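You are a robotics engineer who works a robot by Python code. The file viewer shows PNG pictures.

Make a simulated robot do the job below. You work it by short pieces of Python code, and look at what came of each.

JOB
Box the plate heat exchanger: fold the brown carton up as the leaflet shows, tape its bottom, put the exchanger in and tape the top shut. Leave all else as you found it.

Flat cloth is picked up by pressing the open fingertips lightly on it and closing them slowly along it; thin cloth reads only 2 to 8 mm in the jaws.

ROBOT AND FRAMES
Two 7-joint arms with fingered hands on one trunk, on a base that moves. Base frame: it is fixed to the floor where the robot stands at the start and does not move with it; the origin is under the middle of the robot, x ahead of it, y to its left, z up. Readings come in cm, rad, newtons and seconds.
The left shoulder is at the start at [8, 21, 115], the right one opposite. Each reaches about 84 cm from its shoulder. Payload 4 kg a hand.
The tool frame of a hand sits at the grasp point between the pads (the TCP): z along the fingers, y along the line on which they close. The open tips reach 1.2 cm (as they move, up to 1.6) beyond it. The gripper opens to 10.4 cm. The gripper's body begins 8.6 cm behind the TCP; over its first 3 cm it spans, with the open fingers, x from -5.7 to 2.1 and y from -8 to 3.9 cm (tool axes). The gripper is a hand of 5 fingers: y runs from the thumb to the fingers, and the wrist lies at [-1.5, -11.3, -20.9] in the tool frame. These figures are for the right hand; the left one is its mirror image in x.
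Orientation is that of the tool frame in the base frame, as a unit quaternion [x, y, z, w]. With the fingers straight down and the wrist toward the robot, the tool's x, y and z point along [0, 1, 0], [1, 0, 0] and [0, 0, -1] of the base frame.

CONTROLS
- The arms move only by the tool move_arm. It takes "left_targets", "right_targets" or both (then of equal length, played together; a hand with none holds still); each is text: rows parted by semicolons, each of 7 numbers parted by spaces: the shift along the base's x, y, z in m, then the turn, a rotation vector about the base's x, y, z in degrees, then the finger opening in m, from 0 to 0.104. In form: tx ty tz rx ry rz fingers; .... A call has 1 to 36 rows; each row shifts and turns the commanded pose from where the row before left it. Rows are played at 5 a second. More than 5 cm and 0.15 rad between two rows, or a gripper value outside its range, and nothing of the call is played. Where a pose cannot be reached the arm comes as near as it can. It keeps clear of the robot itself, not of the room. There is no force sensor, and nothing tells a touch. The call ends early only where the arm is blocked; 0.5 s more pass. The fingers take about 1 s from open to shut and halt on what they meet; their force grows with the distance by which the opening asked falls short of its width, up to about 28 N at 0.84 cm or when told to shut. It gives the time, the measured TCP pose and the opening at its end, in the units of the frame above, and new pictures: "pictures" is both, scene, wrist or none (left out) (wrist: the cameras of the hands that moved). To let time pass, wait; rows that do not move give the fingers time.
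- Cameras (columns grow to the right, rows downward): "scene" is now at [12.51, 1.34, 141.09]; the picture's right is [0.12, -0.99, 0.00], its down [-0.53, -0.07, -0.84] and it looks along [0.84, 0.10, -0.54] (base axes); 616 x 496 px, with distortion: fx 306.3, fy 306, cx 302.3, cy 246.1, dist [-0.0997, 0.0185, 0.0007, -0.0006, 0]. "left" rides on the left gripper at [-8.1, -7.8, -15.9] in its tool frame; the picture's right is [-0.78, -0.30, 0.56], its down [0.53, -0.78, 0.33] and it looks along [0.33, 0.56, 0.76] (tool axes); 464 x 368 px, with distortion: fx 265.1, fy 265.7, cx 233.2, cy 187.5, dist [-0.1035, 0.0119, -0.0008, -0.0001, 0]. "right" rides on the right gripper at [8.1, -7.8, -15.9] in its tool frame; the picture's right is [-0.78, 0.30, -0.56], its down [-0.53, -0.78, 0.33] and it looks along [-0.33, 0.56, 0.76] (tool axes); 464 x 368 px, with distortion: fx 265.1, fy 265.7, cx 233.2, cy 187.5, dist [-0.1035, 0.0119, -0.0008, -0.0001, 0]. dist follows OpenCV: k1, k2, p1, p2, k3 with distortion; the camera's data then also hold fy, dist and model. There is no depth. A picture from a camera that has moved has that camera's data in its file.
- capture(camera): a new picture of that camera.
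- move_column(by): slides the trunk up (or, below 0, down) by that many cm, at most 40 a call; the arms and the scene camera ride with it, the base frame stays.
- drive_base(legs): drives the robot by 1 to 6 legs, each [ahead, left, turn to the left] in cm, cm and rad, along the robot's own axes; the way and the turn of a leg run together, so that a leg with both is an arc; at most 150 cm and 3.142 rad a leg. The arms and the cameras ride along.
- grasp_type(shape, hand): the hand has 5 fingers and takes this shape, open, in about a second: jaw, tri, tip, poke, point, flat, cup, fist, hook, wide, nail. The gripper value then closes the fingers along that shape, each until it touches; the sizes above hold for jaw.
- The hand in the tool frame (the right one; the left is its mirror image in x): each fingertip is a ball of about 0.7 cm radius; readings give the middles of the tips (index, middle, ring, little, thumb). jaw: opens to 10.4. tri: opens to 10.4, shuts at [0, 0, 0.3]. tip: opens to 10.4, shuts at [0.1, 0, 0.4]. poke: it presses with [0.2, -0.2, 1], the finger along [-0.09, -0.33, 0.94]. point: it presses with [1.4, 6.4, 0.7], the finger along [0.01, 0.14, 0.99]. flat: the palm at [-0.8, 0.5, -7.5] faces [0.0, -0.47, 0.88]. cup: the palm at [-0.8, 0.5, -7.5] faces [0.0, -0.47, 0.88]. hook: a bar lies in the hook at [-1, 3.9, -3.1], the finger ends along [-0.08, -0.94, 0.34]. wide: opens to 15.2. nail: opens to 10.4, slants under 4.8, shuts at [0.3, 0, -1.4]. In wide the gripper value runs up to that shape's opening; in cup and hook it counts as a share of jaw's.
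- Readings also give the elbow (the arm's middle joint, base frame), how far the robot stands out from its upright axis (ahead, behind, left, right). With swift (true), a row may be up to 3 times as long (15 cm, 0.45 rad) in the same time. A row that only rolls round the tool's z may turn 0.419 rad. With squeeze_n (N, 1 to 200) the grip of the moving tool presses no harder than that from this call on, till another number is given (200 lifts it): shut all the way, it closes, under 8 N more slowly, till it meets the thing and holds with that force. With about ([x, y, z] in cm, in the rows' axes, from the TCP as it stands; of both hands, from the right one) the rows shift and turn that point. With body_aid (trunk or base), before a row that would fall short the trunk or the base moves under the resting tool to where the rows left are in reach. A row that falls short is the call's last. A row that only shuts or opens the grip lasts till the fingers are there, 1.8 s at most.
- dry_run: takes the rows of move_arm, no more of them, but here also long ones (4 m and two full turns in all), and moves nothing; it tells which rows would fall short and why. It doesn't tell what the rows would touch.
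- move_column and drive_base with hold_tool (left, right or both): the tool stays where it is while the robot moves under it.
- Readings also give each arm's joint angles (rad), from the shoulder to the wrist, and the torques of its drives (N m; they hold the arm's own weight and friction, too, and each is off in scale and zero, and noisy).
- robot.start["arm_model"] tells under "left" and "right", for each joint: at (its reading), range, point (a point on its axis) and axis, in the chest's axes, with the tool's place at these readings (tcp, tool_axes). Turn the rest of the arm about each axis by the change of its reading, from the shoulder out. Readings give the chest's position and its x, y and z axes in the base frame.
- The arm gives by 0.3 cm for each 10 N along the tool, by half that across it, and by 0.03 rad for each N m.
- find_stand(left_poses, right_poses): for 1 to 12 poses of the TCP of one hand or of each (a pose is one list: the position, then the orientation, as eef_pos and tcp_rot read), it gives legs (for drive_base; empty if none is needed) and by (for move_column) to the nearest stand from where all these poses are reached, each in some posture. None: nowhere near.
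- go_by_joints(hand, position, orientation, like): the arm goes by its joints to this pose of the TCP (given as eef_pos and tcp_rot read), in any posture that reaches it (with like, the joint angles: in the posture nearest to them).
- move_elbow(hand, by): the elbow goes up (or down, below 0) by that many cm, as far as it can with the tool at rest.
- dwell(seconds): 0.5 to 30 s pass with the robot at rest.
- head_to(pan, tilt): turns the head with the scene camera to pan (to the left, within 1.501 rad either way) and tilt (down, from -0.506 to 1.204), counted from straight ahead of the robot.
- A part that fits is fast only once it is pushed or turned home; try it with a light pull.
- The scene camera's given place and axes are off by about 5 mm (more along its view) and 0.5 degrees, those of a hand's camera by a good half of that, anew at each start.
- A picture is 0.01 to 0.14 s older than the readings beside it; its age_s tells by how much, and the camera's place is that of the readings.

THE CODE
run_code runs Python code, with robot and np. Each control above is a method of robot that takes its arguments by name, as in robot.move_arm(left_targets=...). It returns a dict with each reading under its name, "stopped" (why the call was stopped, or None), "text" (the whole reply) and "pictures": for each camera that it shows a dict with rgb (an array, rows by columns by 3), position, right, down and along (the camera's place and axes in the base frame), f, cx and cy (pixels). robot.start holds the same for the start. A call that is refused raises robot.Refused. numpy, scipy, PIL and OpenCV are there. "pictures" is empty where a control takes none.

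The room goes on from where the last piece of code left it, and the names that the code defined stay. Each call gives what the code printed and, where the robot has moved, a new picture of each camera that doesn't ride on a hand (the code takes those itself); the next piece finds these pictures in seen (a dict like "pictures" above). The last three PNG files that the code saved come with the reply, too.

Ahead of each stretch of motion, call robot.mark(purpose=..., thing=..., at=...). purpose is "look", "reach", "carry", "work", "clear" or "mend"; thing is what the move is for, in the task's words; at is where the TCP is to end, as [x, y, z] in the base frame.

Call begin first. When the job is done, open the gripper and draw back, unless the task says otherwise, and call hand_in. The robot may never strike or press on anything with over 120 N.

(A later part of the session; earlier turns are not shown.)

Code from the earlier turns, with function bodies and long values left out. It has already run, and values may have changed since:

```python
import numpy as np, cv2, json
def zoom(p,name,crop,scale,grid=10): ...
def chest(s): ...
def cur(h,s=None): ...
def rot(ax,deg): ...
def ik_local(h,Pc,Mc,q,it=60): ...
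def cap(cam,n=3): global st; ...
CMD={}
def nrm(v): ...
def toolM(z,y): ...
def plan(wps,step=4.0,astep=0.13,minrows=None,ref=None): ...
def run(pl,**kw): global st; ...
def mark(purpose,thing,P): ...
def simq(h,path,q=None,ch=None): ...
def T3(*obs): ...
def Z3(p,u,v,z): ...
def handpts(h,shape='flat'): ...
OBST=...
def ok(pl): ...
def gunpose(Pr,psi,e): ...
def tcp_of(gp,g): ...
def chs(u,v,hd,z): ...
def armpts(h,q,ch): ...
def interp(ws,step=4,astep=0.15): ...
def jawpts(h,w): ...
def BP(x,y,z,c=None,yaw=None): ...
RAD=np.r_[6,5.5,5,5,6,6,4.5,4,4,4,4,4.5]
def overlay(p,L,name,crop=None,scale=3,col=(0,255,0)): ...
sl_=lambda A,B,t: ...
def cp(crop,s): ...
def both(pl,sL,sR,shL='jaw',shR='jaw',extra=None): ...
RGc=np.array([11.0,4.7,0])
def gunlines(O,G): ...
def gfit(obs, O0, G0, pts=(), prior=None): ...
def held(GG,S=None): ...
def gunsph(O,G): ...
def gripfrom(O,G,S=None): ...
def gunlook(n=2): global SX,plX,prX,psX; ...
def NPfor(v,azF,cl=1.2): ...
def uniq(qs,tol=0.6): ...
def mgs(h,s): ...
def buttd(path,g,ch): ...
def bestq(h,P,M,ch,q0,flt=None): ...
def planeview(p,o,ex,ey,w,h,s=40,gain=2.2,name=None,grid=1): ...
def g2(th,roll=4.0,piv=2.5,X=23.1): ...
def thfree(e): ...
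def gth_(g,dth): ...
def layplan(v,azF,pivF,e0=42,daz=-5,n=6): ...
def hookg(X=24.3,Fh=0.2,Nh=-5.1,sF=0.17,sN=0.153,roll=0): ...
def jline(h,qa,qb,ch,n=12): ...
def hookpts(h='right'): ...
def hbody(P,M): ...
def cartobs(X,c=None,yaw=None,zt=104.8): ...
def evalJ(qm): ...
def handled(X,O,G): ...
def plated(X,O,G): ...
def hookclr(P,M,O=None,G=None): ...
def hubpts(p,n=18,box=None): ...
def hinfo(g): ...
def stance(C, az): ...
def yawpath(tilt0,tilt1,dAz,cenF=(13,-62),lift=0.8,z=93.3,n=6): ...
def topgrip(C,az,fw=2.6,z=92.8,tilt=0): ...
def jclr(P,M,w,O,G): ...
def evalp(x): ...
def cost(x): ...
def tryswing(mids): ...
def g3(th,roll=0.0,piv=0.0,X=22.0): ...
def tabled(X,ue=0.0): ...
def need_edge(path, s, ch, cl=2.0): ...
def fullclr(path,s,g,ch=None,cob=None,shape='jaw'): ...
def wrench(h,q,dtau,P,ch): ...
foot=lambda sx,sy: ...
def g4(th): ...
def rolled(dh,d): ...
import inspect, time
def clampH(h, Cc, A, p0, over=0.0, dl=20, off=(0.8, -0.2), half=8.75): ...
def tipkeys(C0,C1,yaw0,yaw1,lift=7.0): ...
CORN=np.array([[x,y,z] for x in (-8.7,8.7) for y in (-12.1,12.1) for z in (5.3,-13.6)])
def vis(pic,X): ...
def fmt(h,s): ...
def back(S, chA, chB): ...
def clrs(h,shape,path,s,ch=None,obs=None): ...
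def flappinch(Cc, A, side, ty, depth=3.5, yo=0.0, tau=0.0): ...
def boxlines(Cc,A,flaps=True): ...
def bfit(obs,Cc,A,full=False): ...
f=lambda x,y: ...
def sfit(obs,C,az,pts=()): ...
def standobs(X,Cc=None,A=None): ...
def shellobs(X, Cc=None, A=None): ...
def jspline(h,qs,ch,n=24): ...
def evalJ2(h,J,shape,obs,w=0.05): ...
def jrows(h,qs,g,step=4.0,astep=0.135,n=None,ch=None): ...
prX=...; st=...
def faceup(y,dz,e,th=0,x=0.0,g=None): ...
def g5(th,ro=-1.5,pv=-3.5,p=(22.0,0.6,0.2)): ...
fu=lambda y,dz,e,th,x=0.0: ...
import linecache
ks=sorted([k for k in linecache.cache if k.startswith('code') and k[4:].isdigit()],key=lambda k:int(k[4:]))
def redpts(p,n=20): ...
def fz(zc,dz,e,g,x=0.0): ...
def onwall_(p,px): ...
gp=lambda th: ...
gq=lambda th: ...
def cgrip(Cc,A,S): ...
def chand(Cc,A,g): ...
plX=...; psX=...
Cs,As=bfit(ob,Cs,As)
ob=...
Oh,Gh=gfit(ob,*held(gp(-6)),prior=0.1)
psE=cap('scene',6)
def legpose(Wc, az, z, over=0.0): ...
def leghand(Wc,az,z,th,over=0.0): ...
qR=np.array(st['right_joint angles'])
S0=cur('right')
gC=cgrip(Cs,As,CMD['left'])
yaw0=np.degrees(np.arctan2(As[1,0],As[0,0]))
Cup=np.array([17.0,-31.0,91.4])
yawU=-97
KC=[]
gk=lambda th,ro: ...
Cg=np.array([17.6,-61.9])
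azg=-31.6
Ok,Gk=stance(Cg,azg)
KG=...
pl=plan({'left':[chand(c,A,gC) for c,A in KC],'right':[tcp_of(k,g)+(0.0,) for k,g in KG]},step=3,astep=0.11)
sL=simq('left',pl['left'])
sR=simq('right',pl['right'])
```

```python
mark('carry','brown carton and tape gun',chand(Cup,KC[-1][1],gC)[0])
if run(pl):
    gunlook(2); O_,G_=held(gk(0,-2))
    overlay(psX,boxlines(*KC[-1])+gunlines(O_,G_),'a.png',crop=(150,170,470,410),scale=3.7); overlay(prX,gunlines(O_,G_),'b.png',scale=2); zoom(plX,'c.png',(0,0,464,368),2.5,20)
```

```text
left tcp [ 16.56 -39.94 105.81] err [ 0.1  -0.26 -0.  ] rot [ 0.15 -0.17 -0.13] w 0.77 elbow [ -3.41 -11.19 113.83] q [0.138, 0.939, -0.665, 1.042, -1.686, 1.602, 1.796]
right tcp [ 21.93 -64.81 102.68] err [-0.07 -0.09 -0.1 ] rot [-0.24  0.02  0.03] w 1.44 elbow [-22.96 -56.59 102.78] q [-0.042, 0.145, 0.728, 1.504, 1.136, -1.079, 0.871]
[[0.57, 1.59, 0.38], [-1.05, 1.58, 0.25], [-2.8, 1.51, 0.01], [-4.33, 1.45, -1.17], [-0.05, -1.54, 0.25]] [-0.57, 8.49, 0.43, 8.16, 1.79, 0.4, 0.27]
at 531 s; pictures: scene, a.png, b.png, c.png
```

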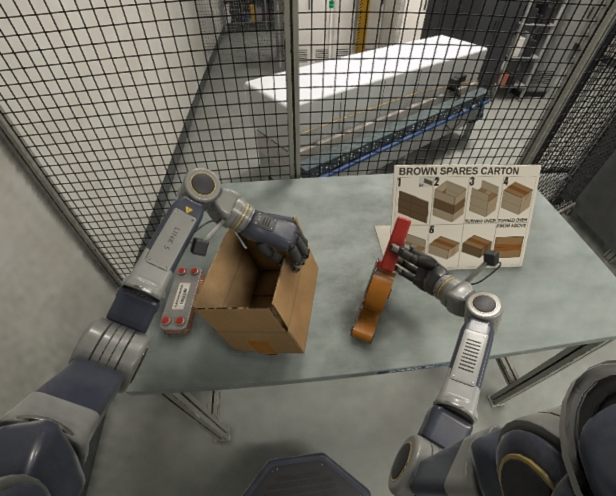

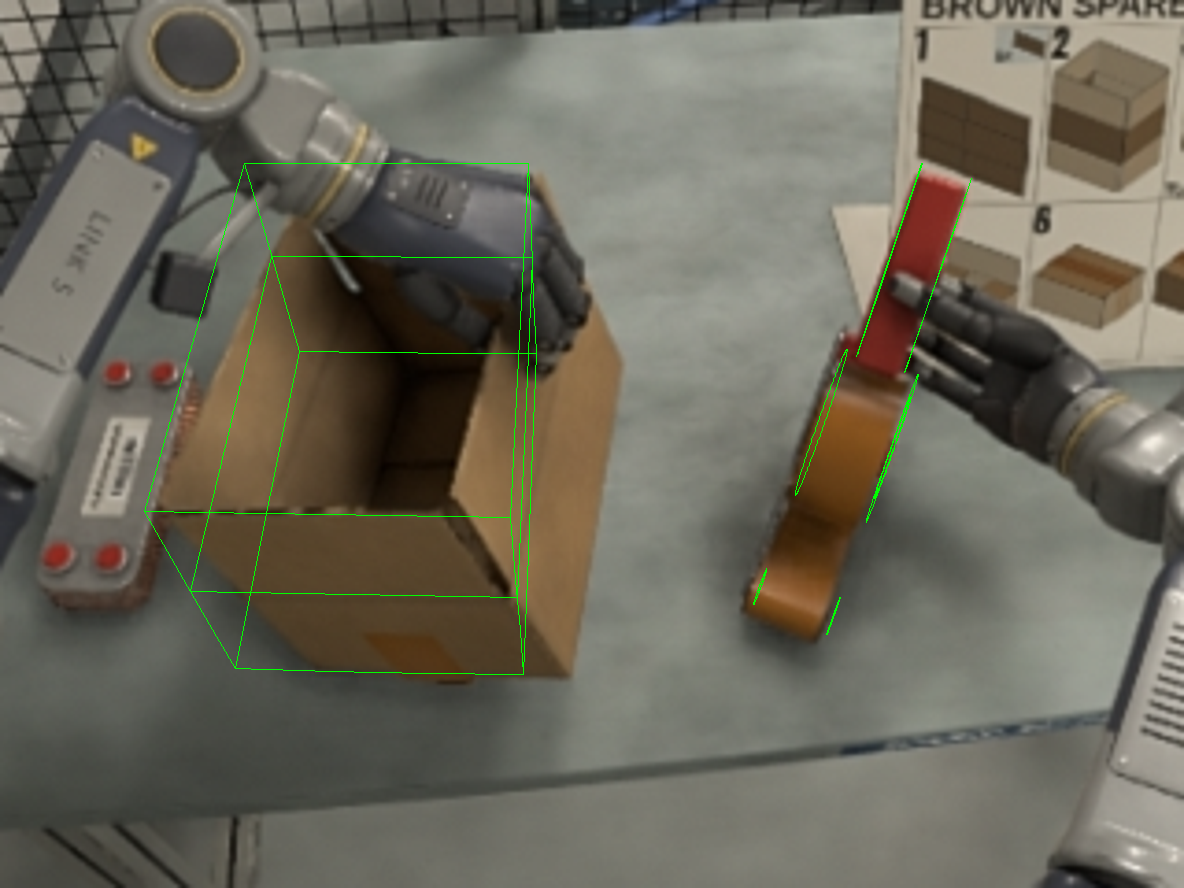

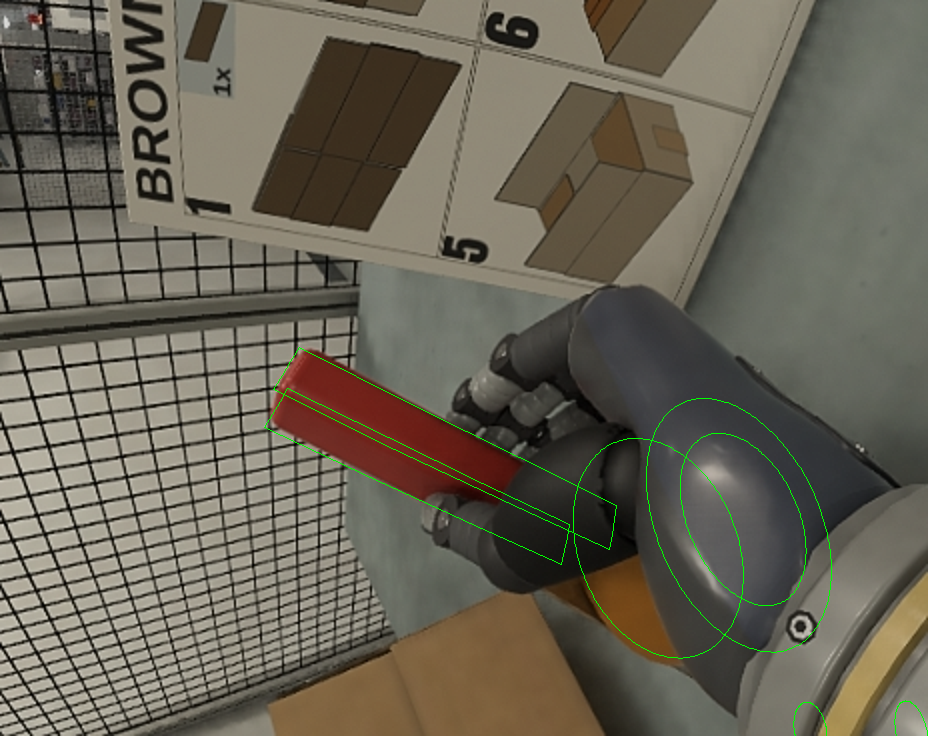

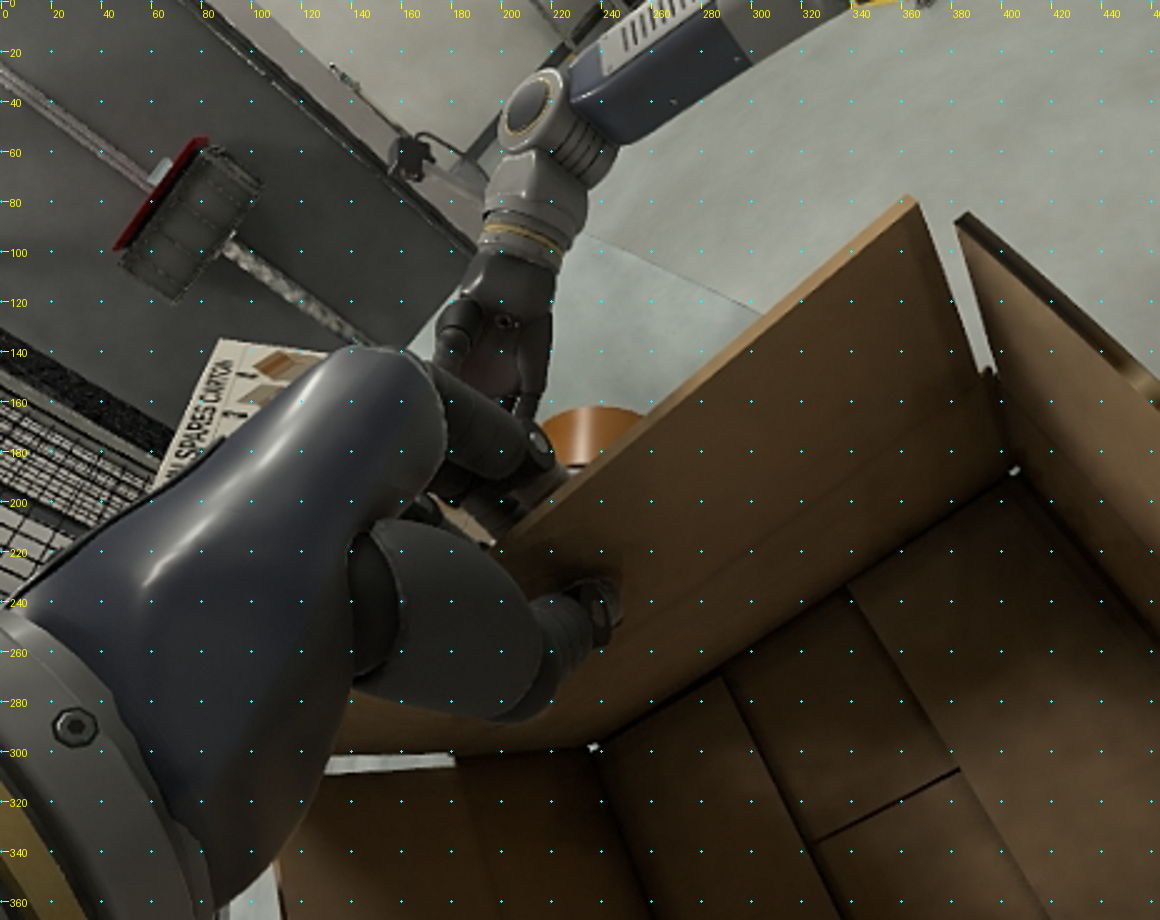

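```python
c_=cp((150,170),3.7)
ob=[(psX,*c_(572,678),(8.7,12.1,5.1)),(psX,*c_(623,365),(8.7,-12.1,5.1)),(psX,*c_(165,513),(-8.25,12.1,-13.6)),(psX,*c_(447,511),(8.25,12.1,-13.6)),(psX,*c_(510,596),(8.45,12.1,-5.2)),
 (plX,384,86,(8.25,12.05,-13.6)),(plX,405,187.5,(8.5,11.9,4.9)),(plX,237,298.5,(8.5,-11.9,4.9)),(plX,394,148,(8.4,11.9,-5.2)),(plX,181,304,(8.4,-11.9,-5.2)),(prX,*cp((0,0),2)(531,591),(8.7,-12.1,5.1)),(prX,*cp((0,0),2)(391,642),(8.7,-12.1,-5.2))]
Cf,Af=bfit(ob,*KC[-1],True); print('corner heights',(Cf+CORN@Af.T)[:,2].round(1))
gC=cgrip(Cf,Af,CMD['left']); print(gC[0].round(2),gC[1].round(2))
Aup=rot('z',yawU)@rot('u',-180)
K=[chand(Cup+[0,0,3.0],sl_(Af,Aup,0.6),gC),chand(Cup+[0,0,0.7],Aup,gC),chand(Cup+[0,0,-0.1],Aup,gC)]
KG=[tcp_of(gunpose(Ok+[0,0,dz],azg,137.7),gk(0,-2))+(0.0,) for dz in (0.7,0.2,-0.15)]
pl=plan({'left':K,'right':KG},step=[1.5,1.2,0.5],astep=0.08); sL=simq('left',pl['left']); print(len(sL),fmt('left',sL),sL[-1][0],K[-1][0])
```

```text
C [ 17.16 -34.76  93.8 ] x [-0.24 -0.92  0.32] z [-0.1  -0.3  -0.95] yaw -104.7 [[1.0, 0.7], [0.7, -0.9], [-0.5, 1.8], [-1.2, -0.6], [-0.2, -0.2], [-0.8, -1.3], [-0.5, 0.5], [0.0, -0.3], [2.3, 3.9], [-0.7, 0.3], [0.7, -4.8], [3.2, 2.3]]
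corner heights [ 85.7 103.6  86.3 104.1  91.3 109.2  91.9 109.7]
[ 8.54 -0.34 -9.8 ] [[ 0.07  1.   -0.04]
 [-1.    0.07 -0.06]
 [-0.05  0.04  1.  ]]
8 e0.0 m[1.7, 1.2, 1.7, 1.1, 0.9, 0.4, 0.9] [ 0.13  0.91 -0.82  1.17 -1.97  1.51  2.04] [ 16.29 -39.52 101.1 ]
at 531 s; pictures: none, as the robot has not moved
```

```python
K=[chand(Cup+[0,-1.2,3.8],sl_(Af,Aup,0.6),gC),chand(Cup+[0,0,1.2],Aup,gC),chand(Cup+[0,0,-0.1],Aup,gC)]
pl=plan({'left':K,'right':KG},step=[1.5,1.2,0.5],astep=0.08)
mark('carry','brown carton and tape gun',K[-1][0])
if run(pl):
    mark('clear','brown carton and tape gun',K[-1][0])
    pl=plan({'left':[K[-1][:2]+(0.035,)],'right':[KG[-1][:2]+(0.055,)]},minrows=4); run(pl)
    gunlook(2); overlay(psX,boxlines(Cup,Aup)+gunlines(Ok,Gk),'a.png',crop=(150,170,470,410),scale=3.7); overlay(prX,gunlines(Ok,Gk),'b.png',scale=2); zoom(plX,'c.png',(0,0,464,368),2.5,20)
```

```text
left tcp [ 16.4  -39.68 101.11] err [ 0.11 -0.17  0.01] rot [0.03 0.01 0.1 ] w 0.74 elbow [ -3.59 -11.25 113.37] q [0.127, 0.922, -0.841, 1.171, -1.967, 1.499, 2.054]
right tcp [ 22.14 -64.81 101.64] err [ 0.13 -0.08  0.21] rot [-0.12 -0.13  0.02] w 1.47 elbow [-22.96 -56.59 102.78] q [-0.044, 0.145, 0.728, 1.47, 1.155, -1.061, 0.833]
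left tcp [ 16.31 -39.61 101.09] err [ 0.01 -0.1  -0.01] rot [0.03 0.01 0.1 ] w 3.61 elbow [ -3.66 -11.45 113.64] q [0.129, 0.92, -0.841, 1.173, -1.967, 1.499, 2.056]
right tcp [ 22.01 -64.71 101.51] err [0.01 0.02 0.08] rot [ 0.02 -0.03 -0.12] w 5.4 elbow [-23.04 -56.3  102.85] q [-0.044, 0.141, 0.728, 1.466, 1.159, -1.059, 0.831]
[[0.72, 3.44, 0.4], [-1.25, 3.56, 0.39], [-2.73, 3.41, 0.04], [-4.2, 3.79, -1.25], [0.07, -3.56, 0.29]] [-0.62, 6.45, 0.59, 6.74, 0.93, 0.26, 0.02]
at 536 s; pictures: scene, a.png, b.png, c.png
```

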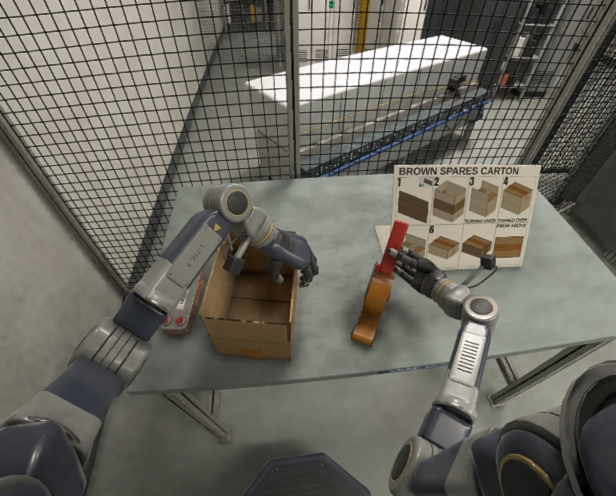

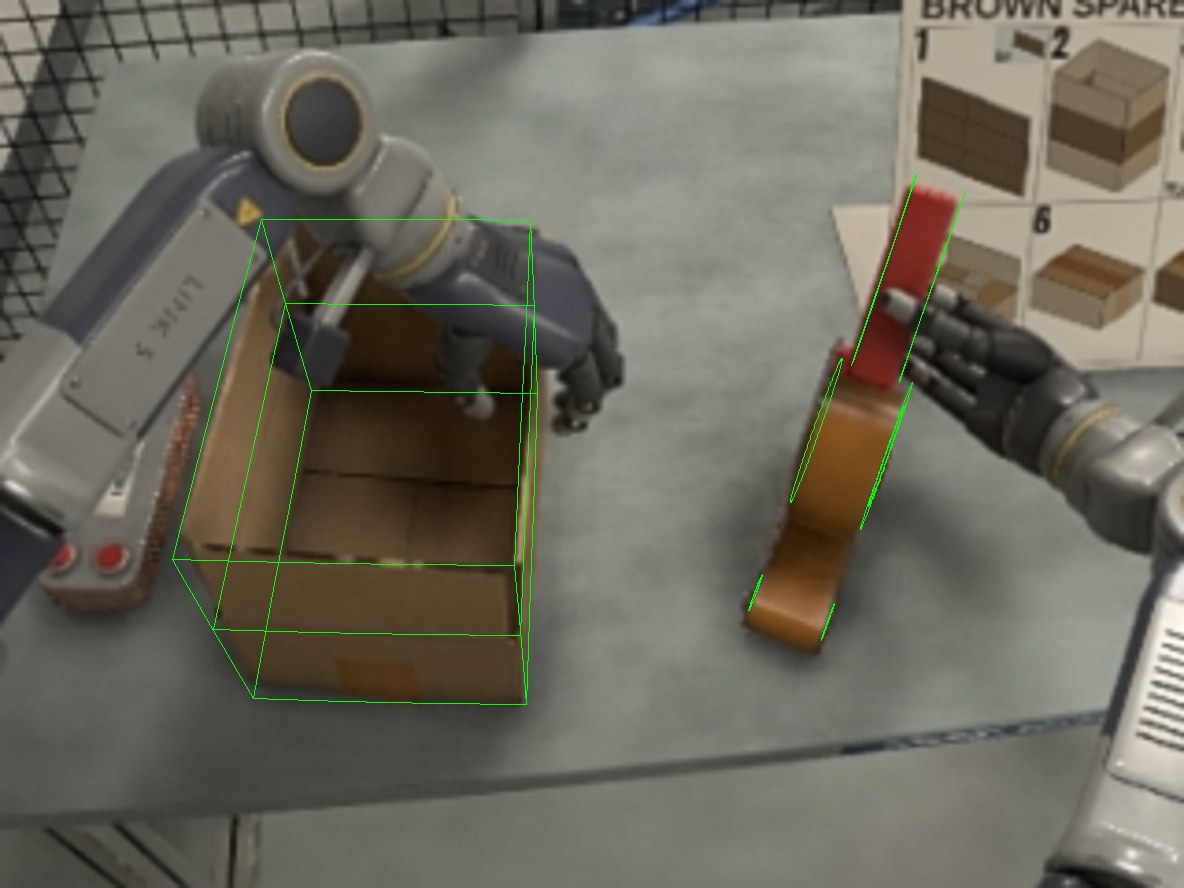

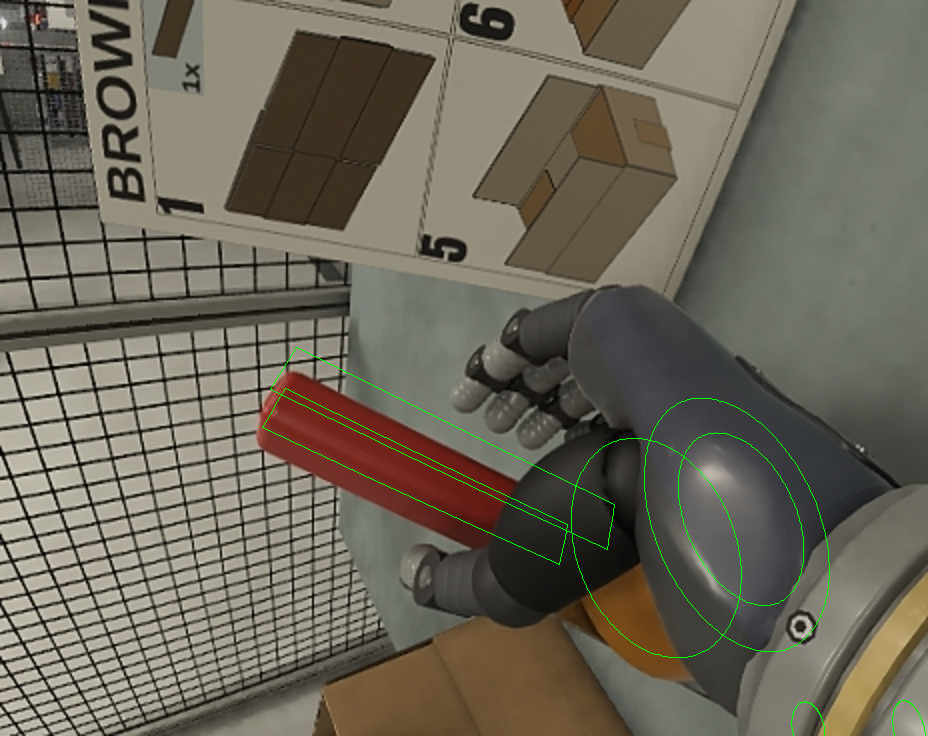

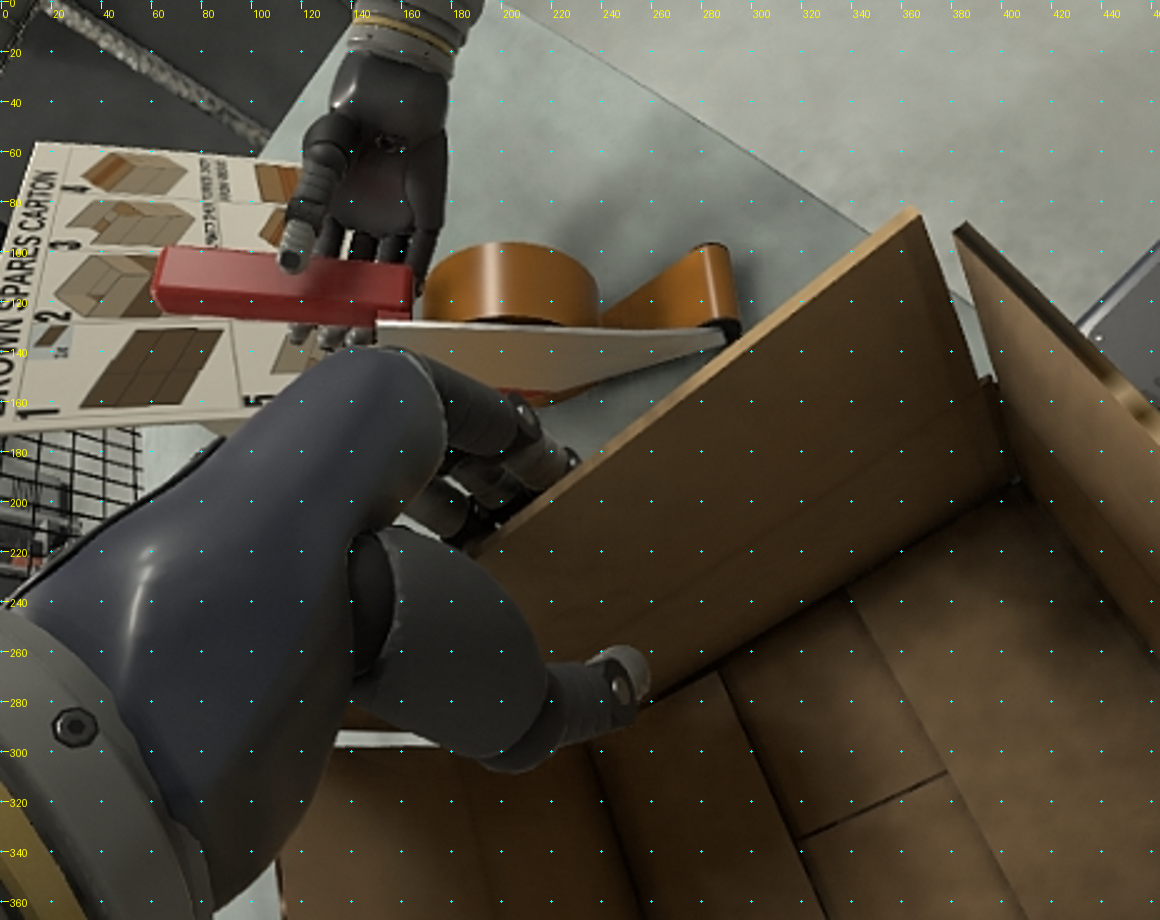

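```python
caps=[Z3(psE,*p,90.4) for p in ((181,270.3),(193.5,270.3),(165,319.5),(178.7,320))]; print(np.round(caps,2),np.mean(caps,0))
print('near bottom',Z3(psE,175,334.7,86),[Z3(psE,172,328.8,z).round(2) for z in (89,89.5,90)])
c_=cp((150,170),3.7)
ob=[(psX,*c_(524,704),(8.7,12.1,5.1)),(psX,*c_(262,686),(-8.7,12.1,5.1)),(psX,*c_(192,545),(-8.25,12.1,-13.6)),(psX,*c_(508,571),(8.25,12.1,-13.6)),
 (plX,383,90,(8.25,12.05,-13.6)),(plX,405.5,192,(8.5,11.9,4.9)),(plX,394,151,(8.4,11.9,-5.2)),(plX,175,295,(8.4,-11.9,-5.2)),(prX,*cp((0,0),2)(324,687),(8.6,-11.7,-13.6))]
Cu,Au=bfit(ob,Cup,Aup); bfit(ob,Cup,Aup,True)
def exhand(P,yaw,sig): 
    a=rot('z',yaw); return np.array(P,float),a@rot('u',sig)@toolM([0,0,-1],[0,-1,0])
S=exhand([23,-11,99],-6.7,10); print(S[1].round(2),S[0]+S[1]@[1.5,-11.3,-20.9])
```

```text
[[ 30.13 -10.03  90.4 ]
 [ 29.76 -13.53  90.4 ]
 [ 15.24  -8.22  90.4 ]
 [ 14.79 -11.67  90.4 ]] [ 22.48 -10.86  90.4 ]
near bottom [13.2  -9.55 86.  ] [array([13.31, -9.78, 89.  ]), array([13.04, -9.99, 89.5 ]), array([ 12.78, -10.2 ,  90.  ])]
C [ 17.44 -31.58  91.4 ] x [-0.17 -0.98  0.  ] z [ 0. -0. -1.] yaw -99.9 [[0.2, -0.3], [-2.0, -0.8], [-2.2, -0.6], [-1.2, -1.9], [-1.3, -1.1], [-1.5, -1.4], [1.5, 4.1], [1.0, -0.1], [1.2, 1.4]]
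C [ 17.5  -31.64  91.3 ] x [-0.17 -0.98 -0.  ] z [ 0.01  0.   -1.  ] yaw -99.8 [[0.6, -0.5], [-1.4, -0.8], [-1.4, 0.6], [-0.5, -0.7], [-0.6, -0.6], [-3.0, -0.3], [0.7, 4.7], [0.6, -0.5], [1.3, 1.9]]
[[ 0.99 -0.11  0.02]
 [-0.12 -0.98  0.17]
 [ 0.   -0.17 -0.98]] [ 25.36  -3.73 121.54]
at 536 s; pictures: none, as the robot has not moved
```

```python
BC_=Cu[:2].copy(); BY=float(np.degrees(np.arctan2(Au[1,0],Au[0,0]))); Rb=rot('z',BY); ZR=96.4
Ok,Gk=stance(Cg+[-0.4,0.5],azg); GSK=gunsph(Ok,Gk)
upobs=lambda X: shellobs(X,Cu,Au)
OBU={'box':upobs,'leaf':OBST['leaflet'],'exch':OBST['exch'],'table':OBST['table']}
def downM(lean=0,side=0,yaw=0): return rot('z',yaw)@Rb@rot('u',lean)@rot('v',side)@toolM([0,0,-1],[0,1,0])
SL=CMD['left']; SR=CMD['right']; EXC=np.array([22.6,-10.9]); 
pre=exhand([22.2,-10.6,98.5],-6.7,10)
wL=[(SL[0]+[0,0,6.8],SL[1],0.05),(np.array([19,-26,110.]),sl_(SL[1],pre[1],0.5),0.09),(np.array([21.5,-11.5,107.5]),pre[1],0.104),pre+(0.104,)]
wait=(BP(19,-9,112),downM(0))
wR=[(SR[0]-SR[1][:,2]*4.5+Gk[:,0]*2.2,SR[1],0.07),(SR[0]-SR[1][:,2]*7+[-2,0,10],sl_(SR[1],wait[1],0.25),0.08),(wait[0]*0.6+SR[0]*0.4+[-3,-3,7],sl_(SR[1],wait[1],0.7),0.1),wait+(0.104,)]
pl=plan({'left':wL,'right':wR},step=[2.5,4,4,3],astep=0.14); sL=simq('left',pl['left']); sR=simq('right',pl['right']); print(len(sL),fmt('left',sL),sL[-1][0],fmt('right',sR),sR[-1][0],sR[-1][2])
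o=clrs('left','jaw',pl['left'],sL,obs=OBU); print(np.round(o['box'],1)); o=clrs('right','jaw',pl['right'],sR,obs=OBU); print(np.round(o['gun'],1)); both(pl,sL,sR)
for y,z in ((-7.2,102.5),(0,94.5),(7,102.5),(0,97.2)):
    s=simq('right',interp([wait,(BP(2,y,z),downM(0))]),sR[-1][0]); print(y,z,fmt('right',s),s[-1][0].round(2),s[-1][2].round(0))
```

```text
19 e0.0 m[1.3, 1.0, 1.7, 0.8, 0.9, 0.1, 0.8] [ 0.53  1.06 -0.82  0.8  -1.97  1.69  1.51] e0.0 m[1.1, 1.0, 1.2, 0.3, 1.7, 0.0, 1.6] [ 0.63  1.15 -1.35  2.26  0.65 -2.01  1.43] [ -4.35 -75.39 120.1 ]
left {'box': (1.1, 0), 'leaf': (29.1, 0), 'exch': (6.7, 18), 'table': (10.3, 18), 'gun': (17.1, 0)}
[1.1 1.6 2.7 2.7 3.4 4.5 5.  5.7 3.7 2.6 2.8 3.8 4.8 5.3 5.1 4.9 4.6 4.7 4.7]
right {'box': (11.0, 18), 'leaf': (8.3, 0), 'exch': (41.0, 18), 'table': (8.1, 0), 'gun': (0.6, 0)}
[ 0.6  1.8  3.   4.   4.1  4.9  6.   6.7  7.1  7.5  8.2  9.2 10.2 11.2 12.2 13.3 14.3 15.4 16.4]
between [19.3, 21.2, 22.2, 23.4, 26.8, 30.0, 30.0, 30.0, 30.0, 30.0, 30.0, 30.0, 30.0, 30.0, 30.0, 30.0, 30.0, 29.0, 25.7]
-7.2 102.5 e0.0 m[1.4, 1.0, 1.1, 0.4, 2.3, 0.0, 1.4] [ 0.06  1.08 -1.47  1.68  0.43 -1.79  1.63] [  1. -61. 118.]
0 94.5 e0.0 m[1.3, 1.0, 1.0, 0.4, 2.3, 0.1, 1.5] [ 0.11  1.   -1.53  1.38  0.35 -1.46  1.54] [ -1. -62. 116.]
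7 102.5 e0.0 m[1.3, 1.0, 1.2, 0.4, 2.3, 0.1, 1.6] [ 0.09  1.18 -1.38  1.27  0.51 -1.46  1.33] [  2. -62. 121.]
0 97.2 e0.0 m[1.3, 1.0, 1.0, 0.4, 2.3, 0.1, 1.5] [ 0.11  1.04 -1.5   1.43  0.39 -1.52  1.52] [ -0. -63. 117.]
at 536 s; pictures: none, as the robot has not moved
```

```python
wait=(BP(18,-8,108),downM(28))
wR=[(SR[0]-SR[1][:,2]*4.5+Gk[:,0]*2.2+[0,0,0.6],SR[1],0.07),(SR[0]-SR[1][:,2]*7+[-2,0,8],sl_(SR[1],wait[1],0.25),0.08),(wait[0]*0.6+SR[0]*0.4+[-3,-3,4],sl_(SR[1],wait[1],0.7),0.1),wait+(0.104,)]
pl=plan({'left':wL,'right':wR},step=[2.5,4,4,3],astep=0.14); sL=simq('left',pl['left']); sR=simq('right',pl['right']); print(len(sL),fmt('right',sR),sR[-1][0],sR[-1][2])
o=clrs('right','jaw',pl['right'],sR,obs=OBU); print(np.round(o['gun'],1))
mark('reach','plate heat exchanger',[22.4,-10.9,87.8])
if min(o['gun'][1:])>1.2 and mgs('right',sR).min()>0.08 and ok(pl) and run(pl):
    gunlook(3); zoom(plX,'c.png',(0,0,464,368),2.5,20); zoom(prX,'b.png',(0,0,464,368),2.5,20)
```

```text
19 e0.0 m[1.3, 0.9, 1.8, 0.2, 1.7, 0.5, 2.2] [-0.58 -0.17 -0.17  2.3  -0.87 -1.33  0.77] [-31.26 -62.45 103.49]
right {'box': (8.5, 18), 'leaf': (8.4, 0), 'exch': (37.8, 18), 'table': (8.3, 0), 'gun': (0.6, 0)}
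[ 0.6  1.9  3.3  4.   4.3  5.2  6.1  6.4  6.4  6.3  6.3  6.7  7.6  8.5  9.8 11.1 12.6 14.2 16. ]
dry [19, 19] every row is in reach
left fingertips at the last pose, as now bent (base frame): [[74.6, 31.7, 97.7], [76.2, 32.1, 97.7], [77.8, 32.5, 98.1], [79.5, 32.5, 99.2], [74.0, 36.6, 98.6]]
right fingertips at the last pose, as now bent (base frame): [[76.2, -5.1, 109.3], [76.7, -6.9, 109.3], [76.7, -8.5, 109.6], [76.8, -10.0, 110.9], [70.2, -7.0, 106.1]]
left tcp [ 22.38 -10.7   98.61] err [ 0.18 -0.1   0.11] rot [ 0.18 -0.02 -0.11] w 10.03 elbow [ -5.18  -0.11 118.1 ] q [0.557, 1.101, -0.949, 0.81, -1.861, 1.655, 1.543]
right tcp [  6.51 -48.06 108.16] err [ 0.06 -0.13  0.16] rot [-0.08  0.34  0.03] w 10.26 elbow [-31.16 -62.22 103.42] q [-0.604, -0.168, -0.133, 2.316, -0.852, -1.339, 0.747]
[[0.66, 5.33, 0.4], [-1.08, 5.88, 0.39], [-2.79, 6.01, -0.03], [-4.32, 5.64, -1.89], [-0.02, -5.93, 0.2]] [-0.26, 1.8, 1.03, 5.8, -0.85, 0.99, 0.1]
at 541 s; pictures: scene, c.png, b.png
```

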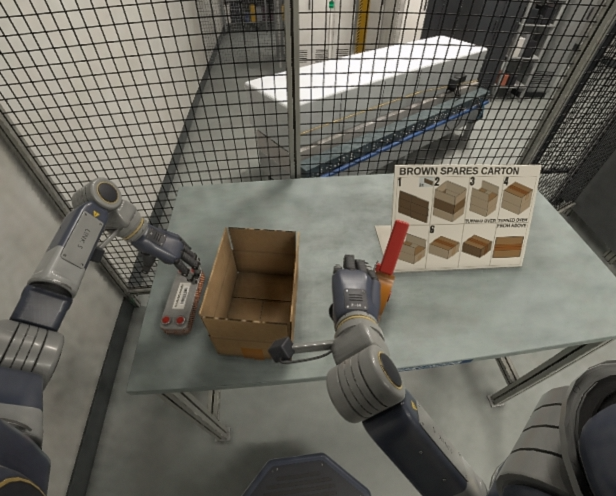

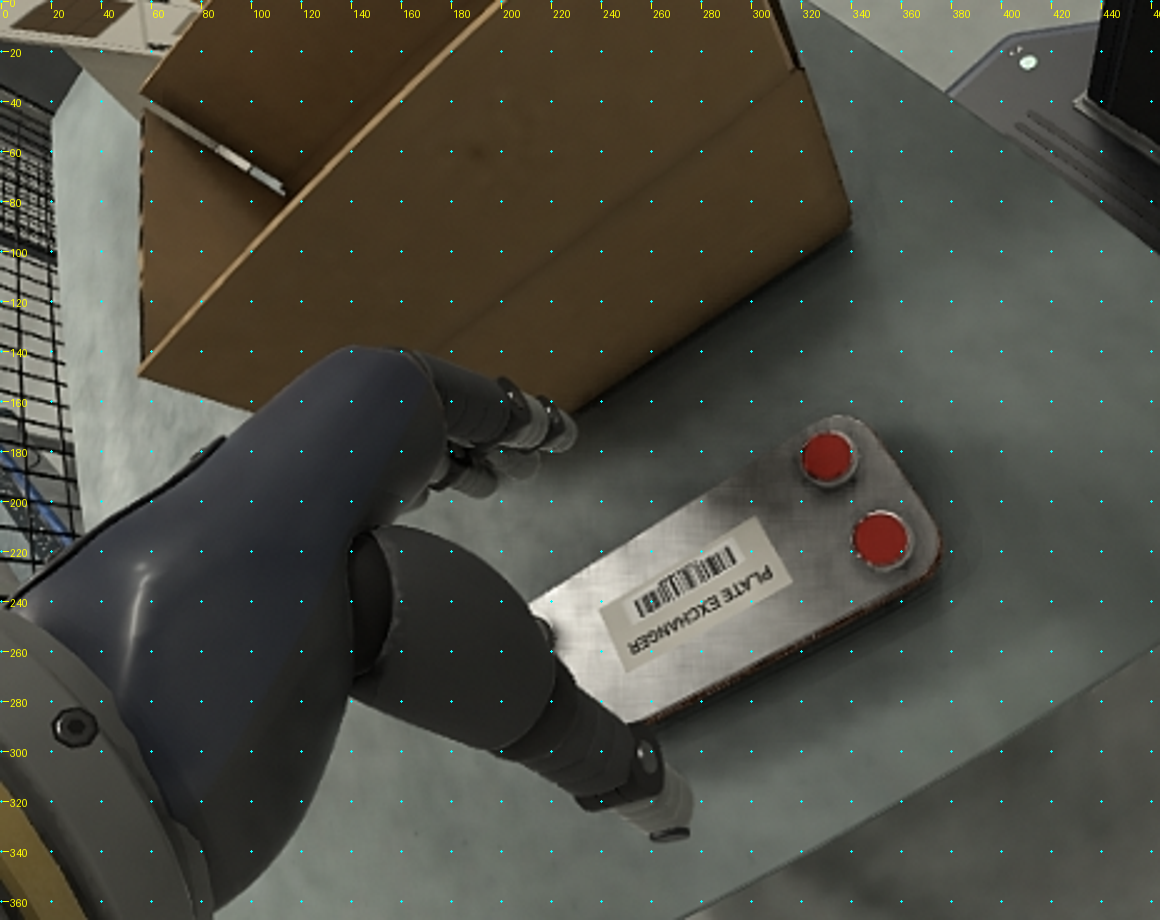

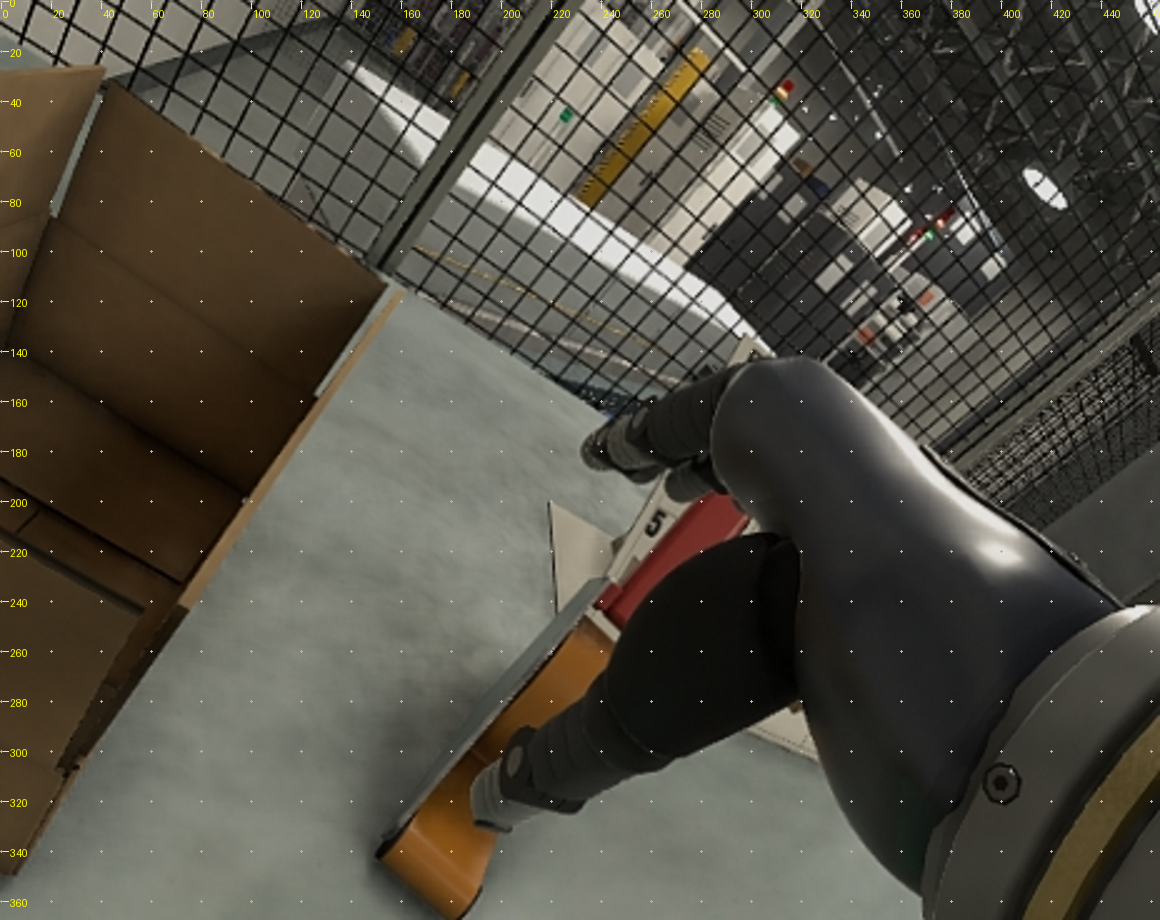

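```python
print('caps',T3((psE,165,319.5),(plX,351.5,215)),T3((psE,178.7,320),(plX,330,182)))
lab=[T3((psE,*a),(plX,*b)) for a,b in (((171.3,308.3),(316.5,232)),((183,308.7),(301.3,206)),((190.5,282.7),(239,242)),((179,282.2),(249.5,268)))]
for l in lab: print(l)
zt=np.mean([l[0][2] for l in lab]); lc=np.array([Z3(plX,*b,zt) for b in ((316.5,232),(301.3,206),(239,242),(249.5,268))]); print(zt,lc.mean(0))
ax=nrm(lc[2]+lc[3]-lc[0]-lc[1]); print('yaw',np.degrees(np.arctan2(ax[1],ax[0]))); sd=np.array([-ax[1],ax[0],0])
for p in ((213,238.5),(290,191.5),(256,287),(360,234),(355,176),(372,204)):
    X=Z3(plX,*p,zt)-lc.mean(0); print(p,round(X@ax,2),round(X@sd,2))
ob=[(plX,55,149.5,(-8.6,-11.7,-13.6)),(plX,55.5,37,(8.6,-11.7,-13.6)),(plX,341,89,(-8.7,12.1,5.0)),(plX,319.5,27,(-8.6,11.9,-5.2)),
    (prX,41,26,(-8.6,-11.7,-13.6)),(prX,45,32,(-8.25,-12.05,-13.6)),(prX,154.5,112.5,(8.25,-12.05,-13.6)),(prX,160,116,(8.6,-11.7,-13.6)),(prX,21,86,(-8.5,-11.9,-5.2)),(prX,126,158,(8.4,-11.9,-5.2)),(prX,97.5,199.5,(8.5,-11.9,4.9)),(prX,73,243,(8.6,11.7,-13.6))]
bfit(ob,Cu,Au,True); Cu,Au=bfit(ob,Cu,Au)
print(st['left_joint torques'])
```

```text
caps (array([15.16, -8.34, 90.59]), [0.04, 0.04]) (array([ 14.72, -11.82,  90.65]), [0.09, 0.09])
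(array([18.66, -9.08, 89.84]), [0.04, 0.04])
(array([ 18.38, -12.03,  89.64]), [0.04, 0.04])
(array([ 26.08, -13.02,  89.86]), [0.02, 0.02])
(array([ 26.33, -10.  ,  90.21]), [0.04, 0.04])
89.8875 [ 22.42 -11.05  89.89]
yaw -7.4678094155099695
(213, 238.5) 6.76 -3.35
(290, 191.5) -3.6 -3.34
(256, 287) 4.13 3.48
(360, 234) -7.26 3.43
(355, 176) -9.6 -1.29
(372, 204) -9.48 1.66
C [ 17.54 -31.4   91.16] x [-0.16 -0.99 -0.03] z [ 0.01  0.03 -1.  ] yaw -99.2 [[0.4, -1.2], [0.1, 3.5], [0.5, 0.4], [-1.7, -0.2], [-0.3, 1.4], [-0.1, -2.8], [3.4, 0.7], [-0.5, -0.3], [-1.7, -1.7], [1.6, -0.3], [1.3, 1.2], [-0.4, -0.1]]
C [ 17.31 -31.63  91.4 ] x [-0.17 -0.98  0.  ] z [ 0. -0. -1.] yaw -100.0 [[1.2, -1.2], [-2.4, -0.1], [0.1, -1.6], [-0.9, -0.5], [-0.7, 1.9], [-0.4, -2.5], [4.7, -1.3], [0.9, -2.4], [-0.4, -0.1], [4.0, -0.6], [4.8, 2.4], [-4.0, -4.8]]
[-0.24, 15.78, 1.78, 5.03, 0.8, 0.17, 0.08]
at 541 s; pictures: none, as the robot has not moved
```

```python
Cu=np.array([17.45,-31.45,91.25]); BY=-99.5; Au=rot('z',BY)@rot('u',-180); BC_=Cu[:2].copy(); Rb=rot('z',BY)
def hbody2(h,P,M,w):
    S=np.r_[jawpts(h,w),handpts(h,'jaw')]; S=S[S[:,3]<4]
    cyl=np.array([[1.5 if h=='left' else -1.5,*(np.array([-5.2,-12.9])*(1-a)+np.array([-11.3,-20.9])*a),3.5+(1.5 if a>0.95 else 0)] for a in np.linspace(0,1,8)])
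    S=np.r_[S,cyl]; return np.c_[P+S[:,:3]@M.T,S[:,3]]
qL=np.array(st['left_joint angles']); ch=chest(st)
for sig in (10,13,16,19):
    for x in (0,0.5,1.0):
        P,M=exhand(BP(x,0.3,89.0+3.5*np.sin(np.radians(sig-7))),BY+90,sig); B=hbody2('left',P,M,0.085); L=(B[:,:3]-Cu)@Au; d=upobs(B[:,:3])-B[:,3]
        s=simq('left',interp([CMD['left'],(P+[0,0,20],M),(P,M)])); A=armpts('left',s[-1][0],ch)
        print(sig,x,'finger side %.1f'%(8.4-(L[:,0]+B[:,3])[L[:,2]>-13.6]).min(),'thumb side %.1f'%d[(L[:,0]<0)&(L[:,2]<0)].min(),'arm %.1f'%(upobs(A)-RAD)[:-1].min(),fmt('left',s),s[-1][2].round(0))
```

```text
10 0 finger side 1.4 thumb side 0.5 arm 3.1 e0.0 m[1.3, 1.0, 1.5, 0.9, 0.9, 0.3, 0.9] [ -5.  -9. 113.]
10 0.5 finger side 0.9 thumb side 0.9 arm 3.1 e0.0 m[1.3, 1.0, 1.5, 0.9, 0.9, 0.3, 0.9] [ -5.  -9. 113.]
10 1.0 finger side 0.4 thumb side 1.4 arm 3.1 e0.0 m[1.3, 1.0, 1.5, 0.9, 0.9, 0.3, 0.8] [ -5.  -9. 113.]
13 0 finger side 1.3 thumb side 1.5 arm 3.6 e0.0 m[1.3, 1.0, 1.5, 0.9, 0.9, 0.3, 0.8] [ -5.  -9. 113.]
13 0.5 finger side 0.8 thumb side 1.9 arm 3.6 e0.0 m[1.3, 1.0, 1.5, 0.9, 0.9, 0.3, 0.8] [ -5.  -9. 113.]
13 1.0 finger side 0.3 thumb side 2.1 arm 3.7 e0.0 m[1.3, 1.0, 1.5, 0.9, 0.9, 0.3, 0.8] [ -5.  -9. 113.]
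16 0 finger side 1.2 thumb side 2.3 arm 4.1 e0.0 m[1.3, 1.0, 1.5, 0.9, 0.8, 0.3, 0.8] [ -4.  -9. 114.]
16 0.5 finger side 0.7 thumb side 2.3 arm 4.2 e0.0 m[1.3, 1.0, 1.5, 0.9, 0.8, 0.3, 0.8] [ -4.  -9. 114.]
16 1.0 finger side 0.2 thumb side 2.3 arm 4.2 e0.0 m[1.3, 1.0, 1.5, 0.9, 0.8, 0.3, 0.8] [ -4. -10. 114.]
19 0 finger side 1.1 thumb side 2.4 arm 4.6 e0.0 m[1.3, 0.9, 1.4, 0.9, 0.8, 0.3, 0.8] [ -4.  -9. 114.]
19 0.5 finger side 0.6 thumb side 2.4 arm 4.6 e0.0 m[1.3, 0.9, 1.4, 0.9, 0.8, 0.3, 0.8] [ -4. -10. 114.]
19 1.0 finger side 0.1 thumb side 2.4 arm 4.7 e0.0 m[1.3, 0.9, 1.4, 0.9, 0.8, 0.3, 0.8] [ -4. -10. 114.]
at 541 s; pictures: none, as the robot has not moved
```

```python
EX0=np.array([22.4,-11.0,87.9]); EYAW=-7.4
GE=exhand([22.05,-10.95,88.25],EYAW,8)
pl=plan({'left':[(GE[0]+[0,0,3.5],GE[1],0.098),GE+(0.092,)]},step=[3,1.3])
o=clrs('left','jaw',pl['left'],simq('left',pl['left']),obs=OBU)
tq0=np.array(st['left_joint torques'])
if ok(pl) and run(pl,squeeze_n=200):
    run(plan({'left':[GE+(0.0,)]},minrows=4)); print(st['left_width'],st['left_fingertips'])
    mark('carry','plate heat exchanger',BP(0.3,0,89))
    run(plan({'left':[(GE[0]+[0,0,1],GE[1],0.0),(GE[0]+[0,0,5],GE[1],0.0)]},step=[0.5,2]))
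    print(st['left_width'],st['left_fingertips'],st['left_joint torques'])
    print('force',wrench('left',np.array(st['left_joint angles']),np.array(st['left_joint torques'])-tq0,cur('left')[0],chest(st)))
    gunlook(2); zoom(plX,'c.png',(0,0,464,368),2.5,20); zoom(psX,'a.png',(110,200,310,380),5)
```

```text
left {'box': (4.5, 1), 'leaf': (49.4, 4), 'exch': (0.4, 5), 'table': (0.4, 5), 'gun': (37.0, 4)}
dry [6] every row is in reach
left fingertips at the last pose, as now bent (base frame): [[75.4, 28.0, 87.1], [77.0, 28.4, 87.0], [78.6, 28.7, 87.4], [80.1, 29.1, 89.3], [73.2, 39.6, 89.0]]
left tcp [ 22.22 -10.85  88.34] err [0.17 0.1  0.09] rot [0.41 0.33 0.13] w 9.2 elbow [ -5.43  -2.88 116.03] q [0.461, 1.019, -0.967, 0.513, -1.845, 1.464, 1.314]
left tcp [ 22.17 -10.87  88.21] err [ 0.12  0.08 -0.04] rot [0.41 0.33 0.13] w 6.27 elbow [ -4.93  -2.91 115.97] q [0.464, 1.016, -0.969, 0.52, -1.845, 1.464, 1.318]
6.27 [[-0.63, 4.29, 0.52], [1.22, 4.29, 0.4], [2.76, 4.28, -0.01], [4.31, 4.27, -1.35], [-0.05, -3.57, 0.38]]
left tcp [ 22.39 -10.96  93.25] err [ 0.34 -0.01  0.  ] rot [0.33 0.46 0.26] w 6.3 elbow [ -5.48  -1.6  116.8 ] q [0.522, 1.056, -0.974, 0.675, -1.838, 1.562, 1.431]
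6.3 [[-0.63, 4.29, 0.52], [1.22, 4.29, 0.4], [2.64, 4.25, 0.0], [4.16, 4.22, -1.21], [0.02, -3.59, 0.37]] [-0.53, 19.78, 2.54, 6.07, 1.47, 0.39, 0.06]
force [0.35 0.24 7.66]
[[0.66, 5.33, 0.4], [-1.08, 5.88, 0.39], [-2.79, 6.01, -0.03], [-4.32, 5.64, -1.89], [-0.02, -5.93, 0.2]] [-0.54, 2.63, 0.92, 5.74, -0.91, 0.93, 0.08]
at 546 s; pictures: scene, c.png, a.png
```

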